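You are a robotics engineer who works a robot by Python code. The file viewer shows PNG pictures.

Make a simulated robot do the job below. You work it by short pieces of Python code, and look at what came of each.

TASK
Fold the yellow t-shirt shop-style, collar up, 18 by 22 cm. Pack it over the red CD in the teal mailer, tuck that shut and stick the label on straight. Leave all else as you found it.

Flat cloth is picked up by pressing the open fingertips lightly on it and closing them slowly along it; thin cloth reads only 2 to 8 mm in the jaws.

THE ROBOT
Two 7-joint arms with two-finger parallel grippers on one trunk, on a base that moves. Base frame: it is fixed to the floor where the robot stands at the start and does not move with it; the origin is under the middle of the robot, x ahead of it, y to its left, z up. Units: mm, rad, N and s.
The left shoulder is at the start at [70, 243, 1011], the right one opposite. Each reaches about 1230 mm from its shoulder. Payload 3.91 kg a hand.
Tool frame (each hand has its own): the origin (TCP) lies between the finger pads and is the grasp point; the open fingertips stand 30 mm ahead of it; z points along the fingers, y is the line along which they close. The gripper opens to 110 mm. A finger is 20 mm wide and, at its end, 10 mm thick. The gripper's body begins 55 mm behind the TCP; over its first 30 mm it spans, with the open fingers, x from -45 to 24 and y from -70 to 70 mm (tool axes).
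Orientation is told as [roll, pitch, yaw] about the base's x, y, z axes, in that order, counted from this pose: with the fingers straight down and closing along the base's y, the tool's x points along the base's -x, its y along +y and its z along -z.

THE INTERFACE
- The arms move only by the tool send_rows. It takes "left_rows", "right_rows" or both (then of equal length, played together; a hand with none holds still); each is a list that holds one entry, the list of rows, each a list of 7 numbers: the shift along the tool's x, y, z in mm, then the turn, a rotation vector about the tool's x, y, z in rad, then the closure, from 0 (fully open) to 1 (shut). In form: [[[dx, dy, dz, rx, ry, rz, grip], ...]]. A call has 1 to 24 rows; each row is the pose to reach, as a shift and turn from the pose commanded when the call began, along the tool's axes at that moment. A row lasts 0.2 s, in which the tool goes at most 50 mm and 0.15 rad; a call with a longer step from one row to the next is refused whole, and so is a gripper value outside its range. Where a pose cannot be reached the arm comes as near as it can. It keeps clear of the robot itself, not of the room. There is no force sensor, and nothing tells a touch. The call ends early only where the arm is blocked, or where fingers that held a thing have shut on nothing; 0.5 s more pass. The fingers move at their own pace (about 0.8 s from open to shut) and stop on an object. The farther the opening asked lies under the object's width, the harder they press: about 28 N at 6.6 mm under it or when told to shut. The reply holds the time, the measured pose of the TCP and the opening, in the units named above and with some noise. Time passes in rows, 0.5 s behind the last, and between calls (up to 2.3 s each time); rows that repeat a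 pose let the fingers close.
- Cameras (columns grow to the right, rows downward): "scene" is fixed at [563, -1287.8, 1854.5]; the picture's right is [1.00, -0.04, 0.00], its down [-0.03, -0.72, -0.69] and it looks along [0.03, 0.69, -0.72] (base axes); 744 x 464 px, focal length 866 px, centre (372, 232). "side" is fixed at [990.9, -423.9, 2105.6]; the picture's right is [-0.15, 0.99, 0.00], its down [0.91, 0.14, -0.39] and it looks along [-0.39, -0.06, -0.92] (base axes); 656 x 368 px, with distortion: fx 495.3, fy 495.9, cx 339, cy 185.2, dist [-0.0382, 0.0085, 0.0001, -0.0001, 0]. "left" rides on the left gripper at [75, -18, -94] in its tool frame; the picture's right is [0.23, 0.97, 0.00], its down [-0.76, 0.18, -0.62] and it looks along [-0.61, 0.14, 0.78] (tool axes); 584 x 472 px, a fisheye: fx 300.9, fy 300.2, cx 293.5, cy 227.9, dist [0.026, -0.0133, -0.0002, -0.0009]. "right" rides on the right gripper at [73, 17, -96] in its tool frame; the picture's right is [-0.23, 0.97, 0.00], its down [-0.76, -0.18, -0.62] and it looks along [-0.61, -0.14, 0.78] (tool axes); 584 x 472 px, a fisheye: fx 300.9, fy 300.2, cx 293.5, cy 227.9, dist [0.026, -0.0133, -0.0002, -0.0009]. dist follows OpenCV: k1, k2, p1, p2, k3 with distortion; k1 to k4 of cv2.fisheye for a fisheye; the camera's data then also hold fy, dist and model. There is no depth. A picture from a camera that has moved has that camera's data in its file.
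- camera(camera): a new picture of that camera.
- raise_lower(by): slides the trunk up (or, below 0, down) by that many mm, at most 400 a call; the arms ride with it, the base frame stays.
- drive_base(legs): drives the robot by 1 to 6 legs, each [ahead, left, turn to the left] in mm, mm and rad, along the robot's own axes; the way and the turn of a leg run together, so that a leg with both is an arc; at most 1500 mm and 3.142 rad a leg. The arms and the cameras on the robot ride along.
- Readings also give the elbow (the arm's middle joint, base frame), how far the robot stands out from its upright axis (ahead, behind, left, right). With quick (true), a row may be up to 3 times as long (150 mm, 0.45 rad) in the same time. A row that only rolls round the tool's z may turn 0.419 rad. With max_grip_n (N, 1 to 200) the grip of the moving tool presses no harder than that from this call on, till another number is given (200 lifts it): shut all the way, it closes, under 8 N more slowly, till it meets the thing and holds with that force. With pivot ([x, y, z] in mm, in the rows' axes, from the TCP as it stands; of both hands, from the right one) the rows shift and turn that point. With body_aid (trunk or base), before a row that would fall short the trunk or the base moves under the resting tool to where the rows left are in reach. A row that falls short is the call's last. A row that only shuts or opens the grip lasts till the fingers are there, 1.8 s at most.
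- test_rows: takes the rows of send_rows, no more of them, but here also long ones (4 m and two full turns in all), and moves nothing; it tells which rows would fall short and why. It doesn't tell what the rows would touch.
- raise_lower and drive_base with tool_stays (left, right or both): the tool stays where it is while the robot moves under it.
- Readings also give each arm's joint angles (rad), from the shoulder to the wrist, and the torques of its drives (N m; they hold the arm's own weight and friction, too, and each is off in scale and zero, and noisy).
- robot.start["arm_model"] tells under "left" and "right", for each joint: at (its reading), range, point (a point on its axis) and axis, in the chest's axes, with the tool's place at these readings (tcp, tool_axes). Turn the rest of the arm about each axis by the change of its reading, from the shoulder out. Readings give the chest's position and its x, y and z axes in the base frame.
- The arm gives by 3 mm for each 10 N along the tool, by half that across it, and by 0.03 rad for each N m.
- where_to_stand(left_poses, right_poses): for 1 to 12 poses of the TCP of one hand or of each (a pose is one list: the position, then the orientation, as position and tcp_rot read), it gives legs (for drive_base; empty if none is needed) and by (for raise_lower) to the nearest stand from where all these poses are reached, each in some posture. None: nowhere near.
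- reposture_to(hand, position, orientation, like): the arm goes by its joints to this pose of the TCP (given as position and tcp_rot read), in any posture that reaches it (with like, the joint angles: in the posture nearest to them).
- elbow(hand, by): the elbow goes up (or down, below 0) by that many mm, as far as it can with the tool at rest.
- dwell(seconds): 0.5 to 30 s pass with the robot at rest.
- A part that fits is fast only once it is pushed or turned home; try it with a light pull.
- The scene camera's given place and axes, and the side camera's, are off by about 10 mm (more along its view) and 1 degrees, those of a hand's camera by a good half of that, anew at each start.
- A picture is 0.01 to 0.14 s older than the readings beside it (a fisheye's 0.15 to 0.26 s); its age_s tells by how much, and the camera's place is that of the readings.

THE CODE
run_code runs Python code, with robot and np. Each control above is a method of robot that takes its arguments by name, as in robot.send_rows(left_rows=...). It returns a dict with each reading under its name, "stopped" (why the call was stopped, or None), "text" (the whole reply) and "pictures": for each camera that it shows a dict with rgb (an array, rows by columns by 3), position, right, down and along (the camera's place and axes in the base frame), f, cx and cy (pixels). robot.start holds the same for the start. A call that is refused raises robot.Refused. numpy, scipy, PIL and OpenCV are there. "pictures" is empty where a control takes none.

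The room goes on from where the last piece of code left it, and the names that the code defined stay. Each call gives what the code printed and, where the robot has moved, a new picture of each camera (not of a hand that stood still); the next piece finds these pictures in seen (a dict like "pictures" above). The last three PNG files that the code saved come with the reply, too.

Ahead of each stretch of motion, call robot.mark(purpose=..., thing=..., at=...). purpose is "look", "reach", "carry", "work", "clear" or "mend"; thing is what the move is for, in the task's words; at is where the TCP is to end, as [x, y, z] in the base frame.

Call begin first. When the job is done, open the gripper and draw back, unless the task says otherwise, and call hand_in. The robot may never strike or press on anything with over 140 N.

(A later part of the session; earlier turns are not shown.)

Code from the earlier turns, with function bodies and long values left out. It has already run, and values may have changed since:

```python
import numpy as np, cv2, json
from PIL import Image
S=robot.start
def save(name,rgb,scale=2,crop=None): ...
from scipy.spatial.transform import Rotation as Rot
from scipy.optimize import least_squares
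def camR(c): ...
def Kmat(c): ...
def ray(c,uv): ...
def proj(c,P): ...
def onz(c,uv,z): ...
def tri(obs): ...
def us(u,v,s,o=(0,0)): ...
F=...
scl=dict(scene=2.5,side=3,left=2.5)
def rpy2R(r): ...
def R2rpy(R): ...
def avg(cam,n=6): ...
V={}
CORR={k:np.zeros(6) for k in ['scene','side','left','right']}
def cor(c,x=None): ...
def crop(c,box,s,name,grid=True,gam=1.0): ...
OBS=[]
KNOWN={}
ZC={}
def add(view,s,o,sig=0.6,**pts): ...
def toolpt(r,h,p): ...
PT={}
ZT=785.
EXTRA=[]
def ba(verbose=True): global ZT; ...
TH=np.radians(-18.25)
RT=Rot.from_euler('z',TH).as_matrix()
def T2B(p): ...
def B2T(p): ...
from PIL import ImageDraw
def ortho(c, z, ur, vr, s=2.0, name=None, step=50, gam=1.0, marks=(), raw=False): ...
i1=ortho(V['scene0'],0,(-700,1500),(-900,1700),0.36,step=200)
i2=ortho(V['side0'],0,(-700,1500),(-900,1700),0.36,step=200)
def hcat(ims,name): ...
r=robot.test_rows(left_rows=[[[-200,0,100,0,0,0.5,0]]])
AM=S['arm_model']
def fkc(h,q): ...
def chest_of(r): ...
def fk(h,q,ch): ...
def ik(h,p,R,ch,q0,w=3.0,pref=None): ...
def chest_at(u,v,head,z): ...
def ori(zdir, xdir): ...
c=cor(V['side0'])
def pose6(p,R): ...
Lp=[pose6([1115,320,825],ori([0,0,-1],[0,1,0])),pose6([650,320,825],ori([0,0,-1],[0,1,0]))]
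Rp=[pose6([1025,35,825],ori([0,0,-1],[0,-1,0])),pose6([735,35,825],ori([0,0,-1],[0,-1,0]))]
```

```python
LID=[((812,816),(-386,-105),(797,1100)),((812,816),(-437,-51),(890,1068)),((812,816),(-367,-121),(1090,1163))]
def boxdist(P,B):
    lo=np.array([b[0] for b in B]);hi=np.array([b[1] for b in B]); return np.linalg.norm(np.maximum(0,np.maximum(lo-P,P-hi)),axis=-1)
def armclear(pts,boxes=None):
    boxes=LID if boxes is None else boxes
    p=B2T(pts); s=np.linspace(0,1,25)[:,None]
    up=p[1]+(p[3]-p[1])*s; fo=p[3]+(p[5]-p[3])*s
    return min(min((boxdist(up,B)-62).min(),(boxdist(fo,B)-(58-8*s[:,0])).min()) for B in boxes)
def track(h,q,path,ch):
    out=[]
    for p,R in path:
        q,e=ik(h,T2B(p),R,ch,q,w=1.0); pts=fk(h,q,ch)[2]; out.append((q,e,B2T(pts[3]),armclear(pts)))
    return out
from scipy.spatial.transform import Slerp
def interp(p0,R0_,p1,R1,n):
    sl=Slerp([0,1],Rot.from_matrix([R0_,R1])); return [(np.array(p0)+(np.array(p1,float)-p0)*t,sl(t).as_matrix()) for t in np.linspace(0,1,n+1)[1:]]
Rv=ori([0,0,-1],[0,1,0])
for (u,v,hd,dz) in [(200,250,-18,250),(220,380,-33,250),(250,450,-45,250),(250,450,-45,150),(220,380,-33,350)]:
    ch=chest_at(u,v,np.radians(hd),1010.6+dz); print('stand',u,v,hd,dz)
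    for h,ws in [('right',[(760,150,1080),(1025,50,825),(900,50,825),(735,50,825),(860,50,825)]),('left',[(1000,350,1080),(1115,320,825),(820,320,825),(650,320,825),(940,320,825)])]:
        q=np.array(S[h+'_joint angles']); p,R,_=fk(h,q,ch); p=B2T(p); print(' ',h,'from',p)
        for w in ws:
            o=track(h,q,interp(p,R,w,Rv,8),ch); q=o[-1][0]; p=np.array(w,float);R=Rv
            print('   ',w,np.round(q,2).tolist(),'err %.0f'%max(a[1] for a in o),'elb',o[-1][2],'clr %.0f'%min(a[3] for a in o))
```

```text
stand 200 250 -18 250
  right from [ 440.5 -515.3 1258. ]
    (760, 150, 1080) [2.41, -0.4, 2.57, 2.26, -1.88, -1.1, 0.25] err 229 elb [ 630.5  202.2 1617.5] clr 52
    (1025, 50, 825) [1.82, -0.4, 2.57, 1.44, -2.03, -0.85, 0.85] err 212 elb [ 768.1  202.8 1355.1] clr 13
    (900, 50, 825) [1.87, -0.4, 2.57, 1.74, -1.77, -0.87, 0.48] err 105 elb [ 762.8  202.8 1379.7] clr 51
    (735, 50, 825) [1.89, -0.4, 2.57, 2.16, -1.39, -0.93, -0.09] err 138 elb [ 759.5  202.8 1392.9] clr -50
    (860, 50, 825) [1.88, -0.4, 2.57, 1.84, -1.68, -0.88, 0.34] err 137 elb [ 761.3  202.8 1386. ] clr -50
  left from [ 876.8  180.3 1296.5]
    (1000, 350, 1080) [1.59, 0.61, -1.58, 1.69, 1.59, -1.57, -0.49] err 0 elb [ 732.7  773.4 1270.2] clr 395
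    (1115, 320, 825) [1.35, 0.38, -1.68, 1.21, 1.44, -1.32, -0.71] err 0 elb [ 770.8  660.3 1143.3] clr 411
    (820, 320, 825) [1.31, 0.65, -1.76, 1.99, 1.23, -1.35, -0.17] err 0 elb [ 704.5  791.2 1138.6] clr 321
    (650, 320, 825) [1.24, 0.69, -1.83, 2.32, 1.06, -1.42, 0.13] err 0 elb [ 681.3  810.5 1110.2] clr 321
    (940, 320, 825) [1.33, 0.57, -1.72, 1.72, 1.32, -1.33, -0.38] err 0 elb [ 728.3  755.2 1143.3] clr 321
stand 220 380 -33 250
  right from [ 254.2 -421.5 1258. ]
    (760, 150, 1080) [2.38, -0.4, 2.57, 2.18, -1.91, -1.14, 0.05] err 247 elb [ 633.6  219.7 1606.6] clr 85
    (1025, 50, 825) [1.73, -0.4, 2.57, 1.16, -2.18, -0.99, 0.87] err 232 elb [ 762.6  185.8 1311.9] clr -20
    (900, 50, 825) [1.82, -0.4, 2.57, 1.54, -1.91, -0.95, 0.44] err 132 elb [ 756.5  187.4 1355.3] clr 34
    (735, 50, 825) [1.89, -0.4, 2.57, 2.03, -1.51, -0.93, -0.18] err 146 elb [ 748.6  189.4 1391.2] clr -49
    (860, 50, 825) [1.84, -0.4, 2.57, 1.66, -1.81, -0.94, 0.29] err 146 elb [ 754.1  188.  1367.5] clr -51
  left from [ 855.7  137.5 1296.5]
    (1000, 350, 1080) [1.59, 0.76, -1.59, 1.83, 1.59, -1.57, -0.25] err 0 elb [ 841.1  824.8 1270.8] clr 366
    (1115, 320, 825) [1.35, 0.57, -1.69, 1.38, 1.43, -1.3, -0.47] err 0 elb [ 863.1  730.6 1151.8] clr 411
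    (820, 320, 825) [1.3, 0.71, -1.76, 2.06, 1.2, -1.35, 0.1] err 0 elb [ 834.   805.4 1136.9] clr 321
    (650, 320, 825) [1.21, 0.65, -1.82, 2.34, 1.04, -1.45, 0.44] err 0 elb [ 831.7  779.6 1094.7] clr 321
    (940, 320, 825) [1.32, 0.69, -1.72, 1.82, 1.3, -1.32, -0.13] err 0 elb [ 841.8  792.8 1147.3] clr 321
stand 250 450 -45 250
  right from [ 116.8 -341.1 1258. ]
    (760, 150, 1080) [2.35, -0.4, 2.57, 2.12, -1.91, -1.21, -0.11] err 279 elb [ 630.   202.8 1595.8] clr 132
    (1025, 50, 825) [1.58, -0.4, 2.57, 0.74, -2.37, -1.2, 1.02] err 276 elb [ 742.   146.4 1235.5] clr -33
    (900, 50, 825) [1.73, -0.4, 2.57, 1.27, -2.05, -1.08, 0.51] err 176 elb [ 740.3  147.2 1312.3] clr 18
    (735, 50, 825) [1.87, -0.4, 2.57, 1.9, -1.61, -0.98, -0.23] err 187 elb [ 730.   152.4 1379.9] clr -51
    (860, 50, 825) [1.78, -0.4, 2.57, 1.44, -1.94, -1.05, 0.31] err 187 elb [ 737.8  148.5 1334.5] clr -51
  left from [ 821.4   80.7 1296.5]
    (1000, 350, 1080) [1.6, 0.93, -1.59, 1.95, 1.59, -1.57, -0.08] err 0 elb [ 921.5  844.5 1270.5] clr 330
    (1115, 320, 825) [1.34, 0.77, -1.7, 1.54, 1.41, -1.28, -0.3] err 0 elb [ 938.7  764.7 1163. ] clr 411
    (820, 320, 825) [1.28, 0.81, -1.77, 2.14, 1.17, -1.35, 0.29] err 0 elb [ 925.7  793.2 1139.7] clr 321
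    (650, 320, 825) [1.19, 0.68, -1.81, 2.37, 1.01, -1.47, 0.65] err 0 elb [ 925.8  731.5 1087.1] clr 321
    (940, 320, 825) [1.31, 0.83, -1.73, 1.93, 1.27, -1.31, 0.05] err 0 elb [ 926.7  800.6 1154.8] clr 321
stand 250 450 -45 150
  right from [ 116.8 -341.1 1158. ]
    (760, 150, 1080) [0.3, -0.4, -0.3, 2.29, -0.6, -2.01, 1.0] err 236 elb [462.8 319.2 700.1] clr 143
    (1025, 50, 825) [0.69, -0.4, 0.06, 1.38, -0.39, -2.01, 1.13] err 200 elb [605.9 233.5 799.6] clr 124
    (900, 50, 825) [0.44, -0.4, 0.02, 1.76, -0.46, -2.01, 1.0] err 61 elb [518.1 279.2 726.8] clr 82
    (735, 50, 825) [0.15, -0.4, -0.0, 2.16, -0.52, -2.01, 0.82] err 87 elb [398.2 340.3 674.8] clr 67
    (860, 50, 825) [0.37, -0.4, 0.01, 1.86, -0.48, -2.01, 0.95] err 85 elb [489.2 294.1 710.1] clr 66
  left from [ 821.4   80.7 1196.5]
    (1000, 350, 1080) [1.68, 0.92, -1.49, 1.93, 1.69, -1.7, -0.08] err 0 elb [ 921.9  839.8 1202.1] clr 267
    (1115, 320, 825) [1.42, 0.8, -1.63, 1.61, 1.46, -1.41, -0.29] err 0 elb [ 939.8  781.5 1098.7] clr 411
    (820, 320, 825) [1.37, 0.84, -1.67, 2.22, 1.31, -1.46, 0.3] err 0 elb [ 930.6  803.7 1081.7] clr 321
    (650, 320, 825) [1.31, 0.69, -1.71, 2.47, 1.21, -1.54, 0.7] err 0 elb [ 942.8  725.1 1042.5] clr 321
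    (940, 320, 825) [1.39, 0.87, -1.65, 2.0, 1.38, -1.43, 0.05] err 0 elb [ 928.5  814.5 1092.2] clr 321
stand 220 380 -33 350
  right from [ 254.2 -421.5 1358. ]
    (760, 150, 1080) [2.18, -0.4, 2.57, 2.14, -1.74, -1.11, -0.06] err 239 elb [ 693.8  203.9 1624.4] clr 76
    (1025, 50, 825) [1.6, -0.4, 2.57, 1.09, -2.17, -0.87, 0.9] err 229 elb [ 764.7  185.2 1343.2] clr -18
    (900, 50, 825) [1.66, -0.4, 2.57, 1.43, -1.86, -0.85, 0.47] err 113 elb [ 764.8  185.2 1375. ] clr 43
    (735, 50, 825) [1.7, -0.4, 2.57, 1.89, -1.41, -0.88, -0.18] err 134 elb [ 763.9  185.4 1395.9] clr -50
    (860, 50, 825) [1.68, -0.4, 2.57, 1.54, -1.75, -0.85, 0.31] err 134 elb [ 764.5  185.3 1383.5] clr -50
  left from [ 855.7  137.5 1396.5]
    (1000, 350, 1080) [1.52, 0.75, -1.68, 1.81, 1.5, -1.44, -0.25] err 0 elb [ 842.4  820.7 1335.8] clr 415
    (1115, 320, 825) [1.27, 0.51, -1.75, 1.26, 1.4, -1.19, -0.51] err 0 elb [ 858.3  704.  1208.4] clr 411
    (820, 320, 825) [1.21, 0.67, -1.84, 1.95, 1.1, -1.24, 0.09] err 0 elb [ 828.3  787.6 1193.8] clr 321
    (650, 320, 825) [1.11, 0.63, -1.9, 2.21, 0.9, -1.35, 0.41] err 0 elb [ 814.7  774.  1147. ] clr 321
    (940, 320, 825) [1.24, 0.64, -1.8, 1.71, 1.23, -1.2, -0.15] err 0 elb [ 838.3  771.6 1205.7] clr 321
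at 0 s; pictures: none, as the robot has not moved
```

```python
def ikq3(h,p,R,ch,q3,q0=None):
    q0=np.array([1.2,0.5,q3,1.7,-q3*0.8,-1.4,0.]) if q0 is None else q0
    best=None
    for q7 in ([q0[6]] if q0[6]!=0 else [-1.5,1.5]):
        q0=q0.copy();q0[6]=q7
        q,e=ik(h,T2B(p),R,ch,q0,w=0.3,pref=lambda pts,q:100*(q[2]-q3))
        if best is None or e<best[1]: best=(q,e)
    return best
for (u,v,hd,dz) in [(200,300,-18,300),(220,420,-30,300),(220,420,-30,450)]:
    ch=chest_at(u,v,np.radians(hd),1010.6+dz); print('stand',u,v,hd,dz)
    for q3 in [0,-0.5,-1.0,-1.5,-2.0,-2.4]:
        s=''
        for w in [(1025,50,825),(880,50,825),(735,50,825)]:
            q,e=ikq3('right',w,Rv,ch,q3); pts=fk('right',q,ch)[2]
            s+=' | %s e%.0f elb%s c%.0f'%(np.round(q,1).tolist(),e,B2T(pts[3]).round().astype(int).tolist(),armclear(pts))
        print(s)
```

```text
stand 200 300 -18 300
 | [0.5, 0.0, -0.0, 1.5, 0.0, -2.0, 1.6] e0 elb[553, 49, 848] c47 | [0.2, 0.2, -0.2, 1.9, 0.3, -2.0, 1.8] e16 elb[428, -64, 807] c26 | [-0.0, 0.4, -0.2, 2.2, 0.4, -2.0, 2.0] e15 elb[307, -144, 809] c74
 | [0.6, 0.4, -0.5, 1.5, 0.6, -1.8, 2.0] e0 elb[575, -142, 909] c-41 | [0.4, 0.6, -0.5, 1.9, 0.7, -1.9, 2.2] e0 elb[472, -210, 885] c-3 | [0.2, 0.7, -0.5, 2.2, 0.7, -1.9, 2.3] e0 elb[372, -272, 894] c77
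 | [0.8, 0.6, -1.0, 1.5, 1.0, -1.6, 2.3] e0 elb[619, -242, 1024] c-48 | [0.7, 0.8, -1.0, 1.9, 1.0, -1.6, 2.4] e0 elb[537, -314, 1020] c-32 | [0.5, 1.0, -1.0, 2.2, 0.9, -1.6, 2.6] e0 elb[458, -367, 1031] c69
 | [1.1, 0.7, -1.5, 1.5, 1.3, -1.3, 2.4] e0 elb[664, -274, 1139] c-55 | [1.1, 0.9, -1.5, 1.9, 1.2, -1.4, 2.6] e0 elb[593, -342, 1136] c-47 | [0.9, 1.0, -1.5, 2.2, 1.0, -1.4, 2.8] e0 elb[523, -388, 1133] c62
 | [1.5, 0.7, -2.0, 1.5, 1.5, -1.1, 2.4] e0 elb[709, -256, 1253] c-44 | [1.4, 0.9, -2.0, 1.9, 1.3, -1.1, 2.7] e0 elb[648, -327, 1249] c-41 | [1.4, 1.0, -2.0, 2.2, 1.1, -1.2, 2.9] e0 elb[585, -376, 1230] c55
 | [1.7, 0.5, -2.4, 1.5, 1.8, -0.8, 2.4] e0 elb[746, -201, 1347] c15 | [1.7, 0.7, -2.4, 1.9, 1.5, -0.8, 2.7] e0 elb[698, -274, 1350] c-26 | [1.7, 0.9, -2.4, 2.2, 1.2, -0.9, 3.0] e0 elb[647, -332, 1326] c47
stand 220 420 -30 300
 | [0.6, -0.1, -0.0, 1.4, -0.1, -1.9, 1.4] e0 elb[554, 139, 871] c85 | [0.3, -0.1, 0.1, 1.8, -0.2, -2.0, 1.2] e15 elb[441, 204, 809] c69 | [0.1, 0.4, -0.2, 2.1, 0.4, -2.0, 1.8] e15 elb[274, -32, 809] c77
 | [0.6, 0.3, -0.5, 1.4, 0.5, -1.8, 1.8] e0 elb[543, -38, 913] c7 | [0.4, 0.5, -0.5, 1.8, 0.6, -1.9, 1.9] e0 elb[423, -102, 879] c23 | [0.2, 0.7, -0.5, 2.1, 0.7, -1.9, 2.1] e0 elb[302, -169, 892] c77
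 | [0.9, 0.5, -1.0, 1.4, 1.0, -1.6, 2.0] e0 elb[566, -149, 1017] c-44 | [0.7, 0.7, -1.0, 1.8, 1.0, -1.6, 2.2] e0 elb[461, -224, 1010] c-4 | [0.6, 0.9, -1.0, 2.1, 1.0, -1.6, 2.4] e0 elb[358, -279, 1030] c77
 | [1.2, 0.6, -1.5, 1.4, 1.3, -1.4, 2.2] e0 elb[603, -192, 1132] c-48 | [1.1, 0.8, -1.5, 1.8, 1.2, -1.4, 2.3] e0 elb[509, -266, 1131] c-19 | [1.0, 1.0, -1.5, 2.1, 1.1, -1.4, 2.5] e0 elb[414, -314, 1136] c74
 | [1.5, 0.6, -2.0, 1.4, 1.6, -1.1, 2.2] e0 elb[648, -182, 1249] c-21 | [1.5, 0.8, -2.0, 1.8, 1.4, -1.1, 2.4] e0 elb[566, -260, 1250] c-26 | [1.4, 1.0, -2.0, 2.1, 1.2, -1.1, 2.6] e0 elb[474, -314, 1238] c71
 | [1.7, 0.4, -2.4, 1.4, 1.9, -0.8, 2.2] e0 elb[691, -130, 1341] c25 | [1.7, 0.6, -2.4, 1.8, 1.6, -0.8, 2.5] e0 elb[622, -213, 1355] c-4 | [1.7, 0.8, -2.4, 2.1, 1.2, -0.9, 2.7] e0 elb[541, -282, 1336] c66
stand 220 420 -30 450
 | [0.5, -0.1, -0.0, 1.2, -0.0, -1.7, 1.4] e0 elb[532, 139, 1006] c83 | [0.2, -0.0, -0.0, 1.6, -0.0, -1.8, 1.4] e0 elb[395, 150, 942] c61 | [-0.0, 0.0, -0.0, 1.9, 0.0, -1.8, 1.4] e0 elb[253, 146, 920] c77
 | [0.6, 0.2, -0.5, 1.2, 0.4, -1.6, 1.7] e0 elb[528, -2, 1035] c25 | [0.3, 0.4, -0.5, 1.6, 0.5, -1.7, 1.8] e0 elb[392, -59, 994] c33 | [0.1, 0.6, -0.5, 1.9, 0.5, -1.7, 1.9] e0 elb[263, -115, 1000] c77
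 | [0.8, 0.4, -1.0, 1.2, 0.9, -1.4, 1.9] e0 elb[557, -99, 1113] c-21 | [0.6, 0.6, -1.0, 1.6, 0.8, -1.5, 2.1] e0 elb[443, -179, 1098] c6 | [0.4, 0.8, -1.0, 1.9, 0.8, -1.4, 2.2] e0 elb[336, -236, 1114] c77
 | [1.0, 0.5, -1.5, 1.2, 1.2, -1.2, 2.1] e0 elb[604, -141, 1207] c-13 | [0.9, 0.7, -1.5, 1.6, 1.1, -1.2, 2.3] e0 elb[508, -226, 1204] c-11 | [0.8, 0.9, -1.5, 1.9, 0.9, -1.2, 2.4] e0 elb[413, -280, 1210] c75
 | [1.3, 0.5, -2.0, 1.2, 1.5, -1.0, 2.1] e0 elb[660, -135, 1303] c11 | [1.3, 0.7, -2.0, 1.6, 1.3, -1.0, 2.4] e0 elb[582, -223, 1310] c-13 | [1.2, 0.9, -2.0, 1.9, 1.0, -1.0, 2.6] e0 elb[496, -282, 1303] c71
 | [1.5, 0.3, -2.4, 1.2, 1.9, -0.7, 2.1] e0 elb[708, -91, 1375] c56 | [1.5, 0.5, -2.4, 1.6, 1.5, -0.7, 2.5] e0 elb[651, -178, 1398] c10 | [1.5, 0.7, -2.4, 1.9, 1.1, -0.8, 2.8] e0 elb[580, -247, 1387] c64
at 0 s; pictures: none, as the robot has not moved
```

```python
cs,cl=cor(V['scene0']),cor(V['left0'])
for a,b in [((1216,108),(1329,500)),((1347,128),(1258,565)),((1216,108),(1351,548)),((1347,128),(1288,600)),((1161,98),(1381,520))]:
    P,e=tri([(cs,us(*a,2.5)),(cl,us(*b,2.5))]); print(B2T(P),e)
i1=ortho(V['left0'],0,(-500,1500),(-300,1700),0.45,step=200,gam=0.7); i2=ortho(V['scene0'],0,(-500,1500),(-300,1700),0.45,step=200,gam=0.7)
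hcat([i1,i2],'b.png')
for (u,v,hd,dz) in [(270,560,-50,300),(330,640,-63,300),(380,700,-63,300),(330,640,-50,300)]:
    ch=chest_at(u,v,np.radians(hd),1010.6+dz); print('stand',u,v,hd,dz)
    for q3 in [-0.5,-1.0,-1.5,-2.0]:
        s=''
        for w in [(1025,50,825),(880,50,825),(735,50,825)]:
            q,e=ikq3('right',w,Rv,ch,q3); pts=fk('right',q,ch)[2]
            s+=' | %s e%.0f elb%s c%.0f'%(np.round(q,1).tolist(),e,B2T(pts[3]).round().astype(int).tolist(),armclear(pts))
        print(s)
    s=''
    for w in [(1115,320,825),(650,320,825),(945,440,840),(945,30,825)]:
        q,e=ikq3('left',w,Rv,ch,-1.5); pts=fk('left',q,ch)[2]
        s+=' | %s e%.0f elb%s'%(np.round(q,1).tolist(),e,B2T(pts[3]).round().astype(int).tolist())
    print('L',s)
```

```text
[ 597.1 1150.4  380.9] [42.4, 42.4]
[ 754.3 1232.4  319. ] [45.3, 45.3]
[ 580.9 1502.3  196.1] [5.9, 5.9]
[ 756.9 1531.8  168.6] [2.8, 2.8]
[ 484.1 1620.2  122.6] [6.9, 6.9]
stand 270 560 -50 300
 | [0.7, 0.0, -0.5, 1.1, 0.4, -1.8, 1.5] e0 elb[535, 114, 935] c74 | [0.5, 0.2, -0.5, 1.6, 0.4, -1.9, 1.5] e0 elb[402, 79, 868] c54 | [0.3, 0.4, -0.5, 1.9, 0.6, -2.0, 1.7] e0 elb[261, 32, 854] c77
 | [0.9, 0.2, -1.0, 1.1, 0.9, -1.6, 1.7] e0 elb[527, 2, 1013] c27 | [0.8, 0.5, -1.0, 1.6, 0.9, -1.7, 1.9] e0 elb[395, -67, 981] c31 | [0.7, 0.7, -1.0, 1.9, 0.9, -1.7, 2.0] e0 elb[263, -116, 990] c77
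 | [1.2, 0.3, -1.5, 1.1, 1.3, -1.4, 1.9] e0 elb[547, -55, 1121] c-0 | [1.1, 0.6, -1.5, 1.6, 1.2, -1.4, 2.0] e0 elb[425, -135, 1113] c16 | [1.1, 0.8, -1.5, 1.9, 1.1, -1.4, 2.1] e0 elb[302, -179, 1117] c77
 | [1.5, 0.3, -2.0, 1.1, 1.7, -1.1, 1.9] e0 elb[588, -56, 1235] c18 | [1.5, 0.5, -2.0, 1.6, 1.5, -1.1, 2.1] e0 elb[481, -143, 1248] c10 | [1.4, 0.8, -2.0, 1.9, 1.3, -1.1, 2.2] e0 elb[363, -196, 1243] c77
L  | [1.2, 0.7, -1.5, 1.4, 1.3, -1.3, -0.2] e0 elb[968, 783, 1137] | [0.8, 0.6, -1.5, 2.2, 0.9, -1.7, 0.6] e0 elb[895, 756, 993] | [1.1, 1.0, -1.5, 2.0, 1.2, -1.4, 0.0] e0 elb[933, 928, 1143] | [1.2, 0.2, -1.5, 1.2, 1.2, -1.4, 0.0] e0 elb[912, 522, 1103]
stand 330 640 -63 300
 | [0.8, -0.1, -0.5, 1.0, 0.3, -1.8, 1.3] e0 elb[551, 197, 953] c106 | [0.6, 0.1, -0.5, 1.5, 0.3, -1.9, 1.3] e0 elb[419, 183, 871] c64 | [0.4, 0.3, -0.5, 1.8, 0.5, -2.0, 1.4] e0 elb[277, 154, 843] c77
 | [1.0, 0.1, -1.0, 1.0, 0.8, -1.6, 1.5] e0 elb[526, 93, 1016] c65 | [0.8, 0.3, -1.0, 1.5, 0.8, -1.7, 1.7] e0 elb[382, 34, 971] c48 | [0.7, 0.6, -1.0, 1.8, 0.9, -1.7, 1.7] e0 elb[239, -3, 972] c77
 | [1.2, 0.2, -1.5, 1.0, 1.2, -1.4, 1.7] e0 elb[535, 32, 1116] c40 | [1.1, 0.4, -1.5, 1.5, 1.2, -1.4, 1.8] e0 elb[397, -46, 1103] c35 | [1.1, 0.7, -1.5, 1.8, 1.1, -1.4, 1.9] e0 elb[261, -81, 1107] c77
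 | [1.4, 0.1, -2.0, 1.0, 1.7, -1.1, 1.7] e0 elb[572, 25, 1226] c46 | [1.5, 0.4, -2.0, 1.5, 1.5, -1.1, 1.9] e0 elb[450, -63, 1244] c29 | [1.5, 0.6, -2.0, 1.8, 1.4, -1.1, 2.0] e0 elb[319, -108, 1244] c77
L  | [1.1, 0.9, -1.5, 1.6, 1.3, -1.3, -0.0] e0 elb[1067, 799, 1152] | [0.8, 0.6, -1.5, 2.2, 0.9, -1.7, 0.8] e0 elb[985, 691, 995] | [1.0, 1.1, -1.5, 2.1, 1.1, -1.3, 0.3] e0 elb[1048, 913, 1157] | [1.2, 0.3, -1.5, 1.3, 1.2, -1.4, 0.2] e0 elb[991, 519, 1110]
stand 380 700 -63 300
 | [0.8, -0.0, -0.5, 1.1, 0.3, -1.8, 1.2] e0 elb[559, 218, 943] c113 | [0.6, 0.2, -0.5, 1.5, 0.4, -1.9, 1.3] e0 elb[421, 196, 878] c65 | [0.4, 0.4, -0.5, 1.8, 0.6, -1.9, 1.4] e0 elb[269, 163, 870] c77
 | [0.9, 0.2, -1.0, 1.1, 0.8, -1.6, 1.5] e0 elb[528, 113, 1015] c74 | [0.8, 0.5, -1.0, 1.5, 0.9, -1.7, 1.6] e0 elb[380, 62, 987] c51 | [0.7, 0.7, -1.0, 1.8, 1.0, -1.6, 1.7] e0 elb[235, 34, 1003] c77
 | [1.2, 0.3, -1.5, 1.1, 1.3, -1.4, 1.6] e0 elb[536, 53, 1120] c49 | [1.1, 0.6, -1.5, 1.5, 1.2, -1.4, 1.8] e0 elb[393, -9, 1115] c41 | [1.1, 0.8, -1.5, 1.8, 1.2, -1.4, 1.8] e0 elb[254, -31, 1126] c77
 | [1.5, 0.2, -2.0, 1.1, 1.7, -1.1, 1.7] e0 elb[574, 45, 1232] c54 | [1.5, 0.5, -2.0, 1.5, 1.5, -1.1, 1.8] e0 elb[444, -27, 1248] c36 | [1.5, 0.8, -2.0, 1.8, 1.4, -1.1, 1.9] e0 elb[306, -58, 1249] c77
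L  | [1.1, 0.8, -1.5, 1.6, 1.2, -1.3, 0.1] e0 elb[1113, 806, 1137] | [0.8, 0.4, -1.5, 2.1, 0.9, -1.7, 0.8] e0 elb[999, 676, 975] | [1.0, 0.9, -1.5, 2.1, 1.1, -1.4, 0.4] e0 elb[1103, 905, 1127] | [1.2, 0.2, -1.5, 1.1, 1.2, -1.4, 0.2] e0 elb[1000, 519, 1108]
stand 330 640 -50 300
 | [0.7, 0.2, -0.5, 1.2, 0.5, -1.8, 1.4] e0 elb[540, 135, 927] c82 | [0.5, 0.4, -0.5, 1.6, 0.6, -1.9, 1.5] e0 elb[398, 90, 886] c55 | [0.3, 0.6, -0.5, 1.9, 0.8, -1.8, 1.6] e0 elb[247, 38, 905] c77
 | [0.9, 0.4, -1.0, 1.2, 0.9, -1.6, 1.7] e0 elb[525, 26, 1017] c38 | [0.8, 0.6, -1.0, 1.6, 1.0, -1.6, 1.8] e0 elb[387, -34, 1008] c37 | [0.7, 0.9, -1.0, 1.9, 1.0, -1.6, 1.9] e0 elb[250, -72, 1040] c77
 | [1.2, 0.5, -1.5, 1.2, 1.3, -1.4, 1.8] e0 elb[544, -28, 1128] c12 | [1.1, 0.7, -1.5, 1.6, 1.2, -1.4, 1.9] e0 elb[414, -91, 1130] c26 | [1.0, 1.0, -1.5, 1.9, 1.2, -1.3, 2.0] e0 elb[283, -119, 1147] c77
 | [1.5, 0.4, -2.0, 1.2, 1.6, -1.1, 1.8] e0 elb[587, -32, 1243] c28 | [1.5, 0.7, -2.0, 1.6, 1.5, -1.1, 2.0] e0 elb[466, -102, 1252] c20 | [1.4, 0.9, -2.0, 1.9, 1.3, -1.1, 2.1] e0 elb[334, -137, 1250] c77
L  | [1.2, 0.6, -1.5, 1.5, 1.2, -1.4, -0.1] e0 elb[1025, 801, 1122] | [0.8, 0.4, -1.5, 2.1, 0.9, -1.7, 0.6] e0 elb[923, 736, 959] | [1.0, 0.8, -1.5, 2.0, 1.1, -1.4, 0.2] e0 elb[1006, 930, 1111] | [1.2, 0.0, -1.5, 1.1, 1.2, -1.4, 0.0] e0 elb[926, 523, 1101]
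at 0 s; pictures: b.png
```

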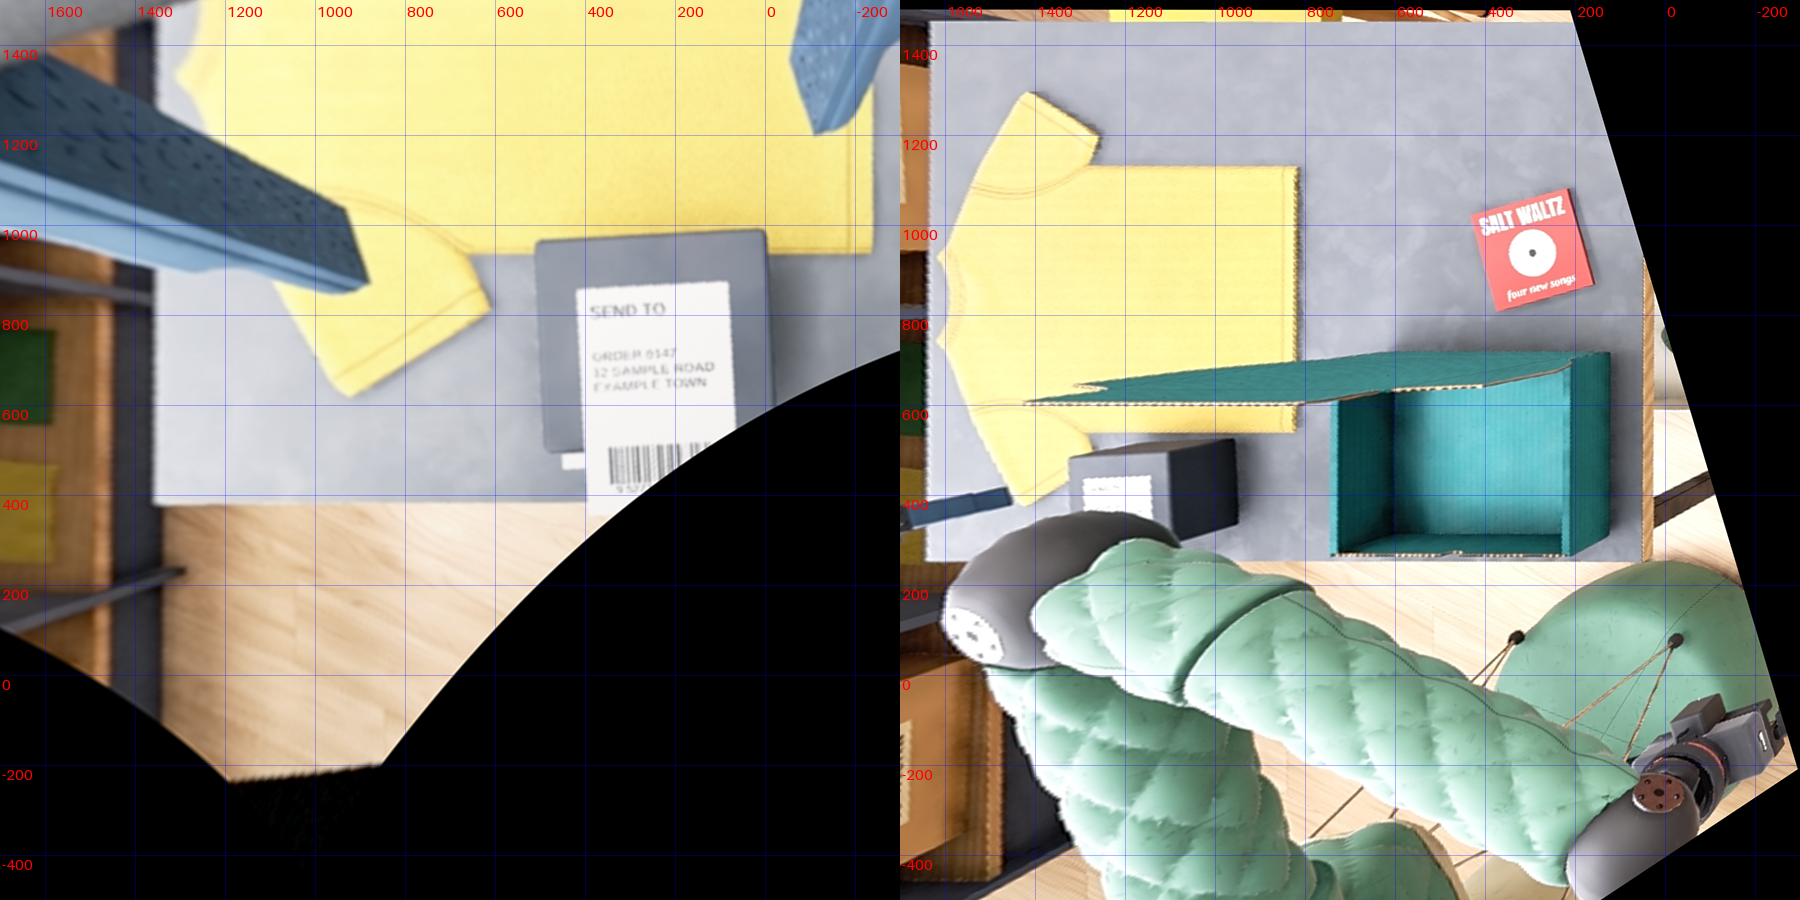

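```python
from scipy.interpolate import PchipInterpolator, CubicSpline
ST={'r':S}; CMD={}; GR={'left':0.,'right':0.}
def meas(h,r=None):
    r=r or ST['r']; return B2T(r[h+'_position']),rpy2R(r[h+'_tcp_rot'])
def sync(hs=('left','right')):
    for h in hs: CMD[h]=meas(h)
def show(r,hs=('left','right')):
    ST['r']=r
    if r['stopped']: print('STOPPED',r['stopped'])
    ch=chest_of(r)
    for h in hs:
        p,R=meas(h); q=r[h+'_joint angles']; pts=fk(h,q,ch)[2]
        d=p-CMD[h][0] if h in CMD else 0*p
        da=np.degrees(np.linalg.norm(Rot.from_matrix(R@CMD[h][1].T).as_rotvec())) if h in CMD else 0
        print(h,'p',p,'d',d,'da %.1f'%da,'w',r[h+'_gripper_width'],'q',np.round(q,2).tolist(),'elb',B2T(r[h+'_elbow']).round(),'clr %.0f'%armclear(pts),'tq',r[h+'_joint torques'])
    print('t',r['clock'])
def rows_for(h,poses):
    p0,Rc=CMD[h]; out=[]
    for p,R,g in poses:
        out.append([*map(float,Rc.T@T2B(np.array(p,float)-p0)),*map(float,Rot.from_matrix(Rc.T@R).as_rotvec()),float(np.clip(g,0,1))])
    return out
def go(left=None,right=None,test=False,quiet=False,**kw):
    P={h:list(v) for h,v in (('left',left),('right',right)) if v}
    n=max(len(v) for v in P.values())
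    for h in P: P[h]+= [P[h][-1]]*(n-len(P[h]))
    if test:
        assert n<=24
        return robot.test_rows(**{h+'_rows':[rows_for(h,P[h])] for h in P})['text']
    for i in range(0,n,24):
        r=robot.send_rows(**{h+'_rows':[rows_for(h,P[h][i:i+24])] for h in P},**kw)
        for h in P:
            p,R,g=P[h][min(i+23,n-1)]; CMD[h]=(np.array(p,float),R); GR[h]=g
        ST['r']=r
        if r['stopped'] or 'short' in r['text']:
            print(r['text']); break
    if not quiet: show(r,list(P))
    return r
def W(w): return 1-w/110.
def path(h,wps,n=None,vmax=42,wmax=0.125,start=None,ease=True):
    # smooth path through waypoints (p,R,g); None keeps the former value
    cur=start or (CMD[h][0],CMD[h][1],GR[h]); K=[cur]
    for w in wps:
        w=tuple(w)+(None,)*(3-len(w)); K.append(tuple(K[-1][i] if w[i] is None else w[i] for i in range(3)))
    ps=np.array([k[0] for k in K],float); Rs=Rot.from_matrix([k[1] for k in K]); gs=np.array([k[2] for k in K],float)
    c=[max(np.linalg.norm(ps[i+1]-ps[i])/vmax,(Rs[i+1]*Rs[i].inv()).magnitude()/wmax,1e-3) for i in range(len(K)-1)]
    s=np.r_[0,np.cumsum(c)]; fp=PchipInterpolator(s,ps); sl=Slerp(s,Rs)
    m=n or max(1,int(np.ceil(s[-1]))+(1 if ease else 0))
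    while True:
        t=np.linspace(0,1,m+1)
        if ease and m>2:
            v=np.ones(m); v[0]=.55; v[-1]=.45; t=np.r_[0,np.cumsum(v)]/v.sum()
        t=np.clip(t*s[-1],0,s[-1]); pp=fp(t); RR=sl(t)
        ok=np.linalg.norm(np.diff(pp,axis=0),axis=1).max()<49 and (RR[1:]*RR[:-1].inv()).magnitude().max()<0.148
        if ok: break
        assert n is None,'too fast'
        m+=1
    return [(pp[i],RR[i].as_matrix(),float(np.interp(t[i],s,gs))) for i in range(1,m+1)]
def both(lw,rw,**k):
    n=max(len(path('left',lw,**k)),len(path('right',rw,**k))); k.pop('n',None)
    return path('left',lw,n=n,**k),path('right',rw,n=n,**k)
def mark(purpose,thing,p): robot.mark(purpose=purpose,thing=thing,at=[float(round(x)) for x in T2B(p)])
def leg_to(u,v,head):
    x,y,h0=ST['r']['robot x, y, heading']; d=Rot.from_euler('z',-h0).as_matrix()@(T2B([u,v,0])-[x,y,0]); w=head-h0
    if abs(w)>1e-4: d=Rot.from_euler('z',-w/2).as_matrix()@d*(w/2)/np.sin(w/2)
    return [float(d[0]),float(d[1]),float(w)]
mark('reach','yellow t-shirt',[1115,320,825])
r=robot.raise_lower(by=290); show(r)
lg=leg_to(300,620,np.radians(-60)); print(lg)
r=robot.drive_base(legs=[lg]); show(r); print(r['text']); sync()
print(B2T([*r['robot x, y, heading'][:2],0]))
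```

```text
left p [ 675.5  143.  1328.5] d [0. 0. 0.] da 0.0 w 109.9 q [1.86, 0.38, -1.49, 1.77, 1.87, -1.7, 1.42] elb [ 405.  566. 1452.] clr 422 tq [40.3, 0.95, 23.02, -6.36, 0.21, -0.12, 0.18]
right p [ 476.1 -652.7 1292.5] d [ 0. -0.  0.] da 0.0 w 109.9 q [1.89, 0.21, 1.31, 2.11, -1.93, -1.58, -2.36] elb [ 657. -193. 1472.] clr 282 tq [27.17, -6.91, -24.65, -5.05, -0.38, -0.18, 0.19]
t 4.1
[173.8152836445052, 698.6028717529903, -1.0441975511965977]
left p [ 753.8   96.1 1329.6] d [0. 0. 0.] da 0.0 w 109.9 q [1.87, 0.38, -1.49, 1.77, 1.87, -1.7, 1.42] elb [ 988.  541. 1453.] clr 383 tq [39.43, 1.43, 22.74, -6.84, -0.03, -0.01, 0.13]
right p [ -36.5 -125.2 1291.7] d [-0. -0.  0.] da 0.0 w 109.9 q [1.89, 0.21, 1.31, 2.11, -1.93, -1.58, -2.36] elb [ 454.  -54. 1472.] clr 415 tq [26.72, -7.6, -24.42, -6.19, -0.3, -0.31, 0.13]
t 8.2
clock: 8.2
left_position: [746.0, -144.8, 1329.6]
left_tcp_rot: [0.004, 0.002, -1.052]
left_gripper_width: 109.9
left_joint angles: [1.866, 0.382, -1.492, 1.772, 1.871, -1.696, 1.419]
left_joint torques: [39.43, 1.43, 22.74, -6.84, -0.03, -0.01, 0.13]
left_elbow: [1108.0, 204.0, 1453.0]
right_position: [-73.9, -107.5, 1291.7]
right_tcp_rot: [0.002, 0.0, -1.051]
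right_gripper_width: 109.9
right_joint angles: [1.888, 0.209, 1.306, 2.108, -1.93, -1.58, -2.361]
right_joint torques: [26.72, -7.6, -24.42, -6.19, -0.3, -0.31, 0.13]
right_elbow: [414.0, -193.0, 1472.0]
trunk travel left (down, up): [-745.0, 195.0]
robot x, y, heading: [474.1, 489.3, -1.052]
stands out: [740.0, 270.0, 480.0, 840.0]
chest position: [475.3, 476.3, 1299.3]
chest axes: [[0.4961, -0.8682, -0.0092], [0.8683, 0.4961, 0.0036], [0.0014, -0.0098, 1.0]]
cut short: leg 1
[297.  613.2   0. ]
at 8 s; pictures: scene, right, left, side
```

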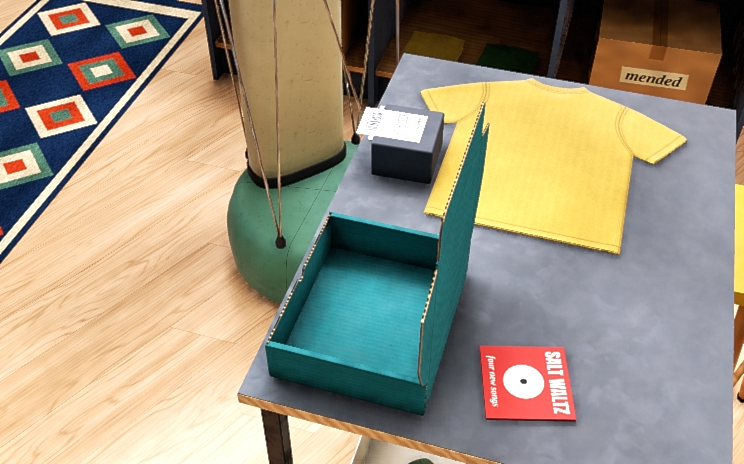

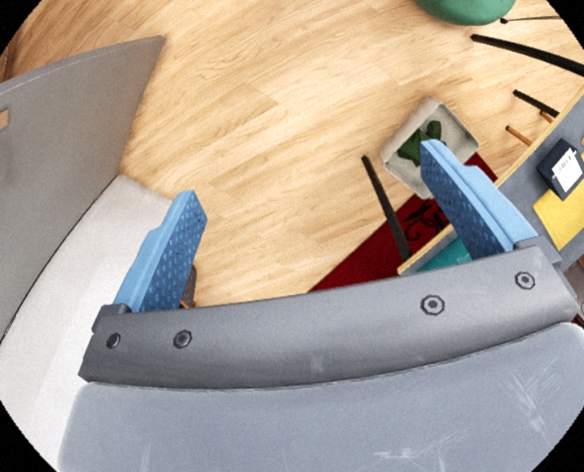

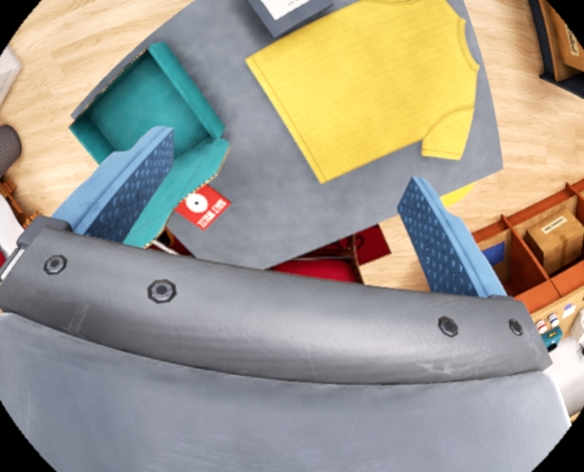

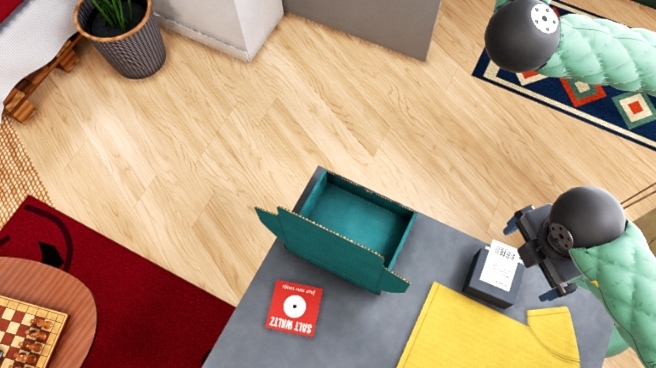

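```python
for cam in ['scene','side','left','right']: V[cam+'1'],_=avg(cam)
for a,b,box in [('scene0','scene1',(230,330,600,464)),('scene0','scene1',(480,60,744,270))]:
    g=[cv2.cvtColor(V[k]['rgb'][box[1]:box[3],box[0]:box[2]],cv2.COLOR_RGB2GRAY).astype(np.float32) for k in (a,b)]
    print(cv2.phaseCorrelate(*g))
crop(V['left1'],(50,0,520,290),4,'a.png')
crop(V['scene1'],(230,40,510,430),4,'b.png',gam=0.8)
crop(V['side1'],(240,150,640,368),4.5,'c.png',gam=0.9)
```

```text
((0.4969307906121969, 0.491501533337825), 0.8730873208128376)
((-0.023376260303450636, 0.005490493477637415), 0.9783034300444384)
at 8 s; pictures: a.png, b.png, c.png
```

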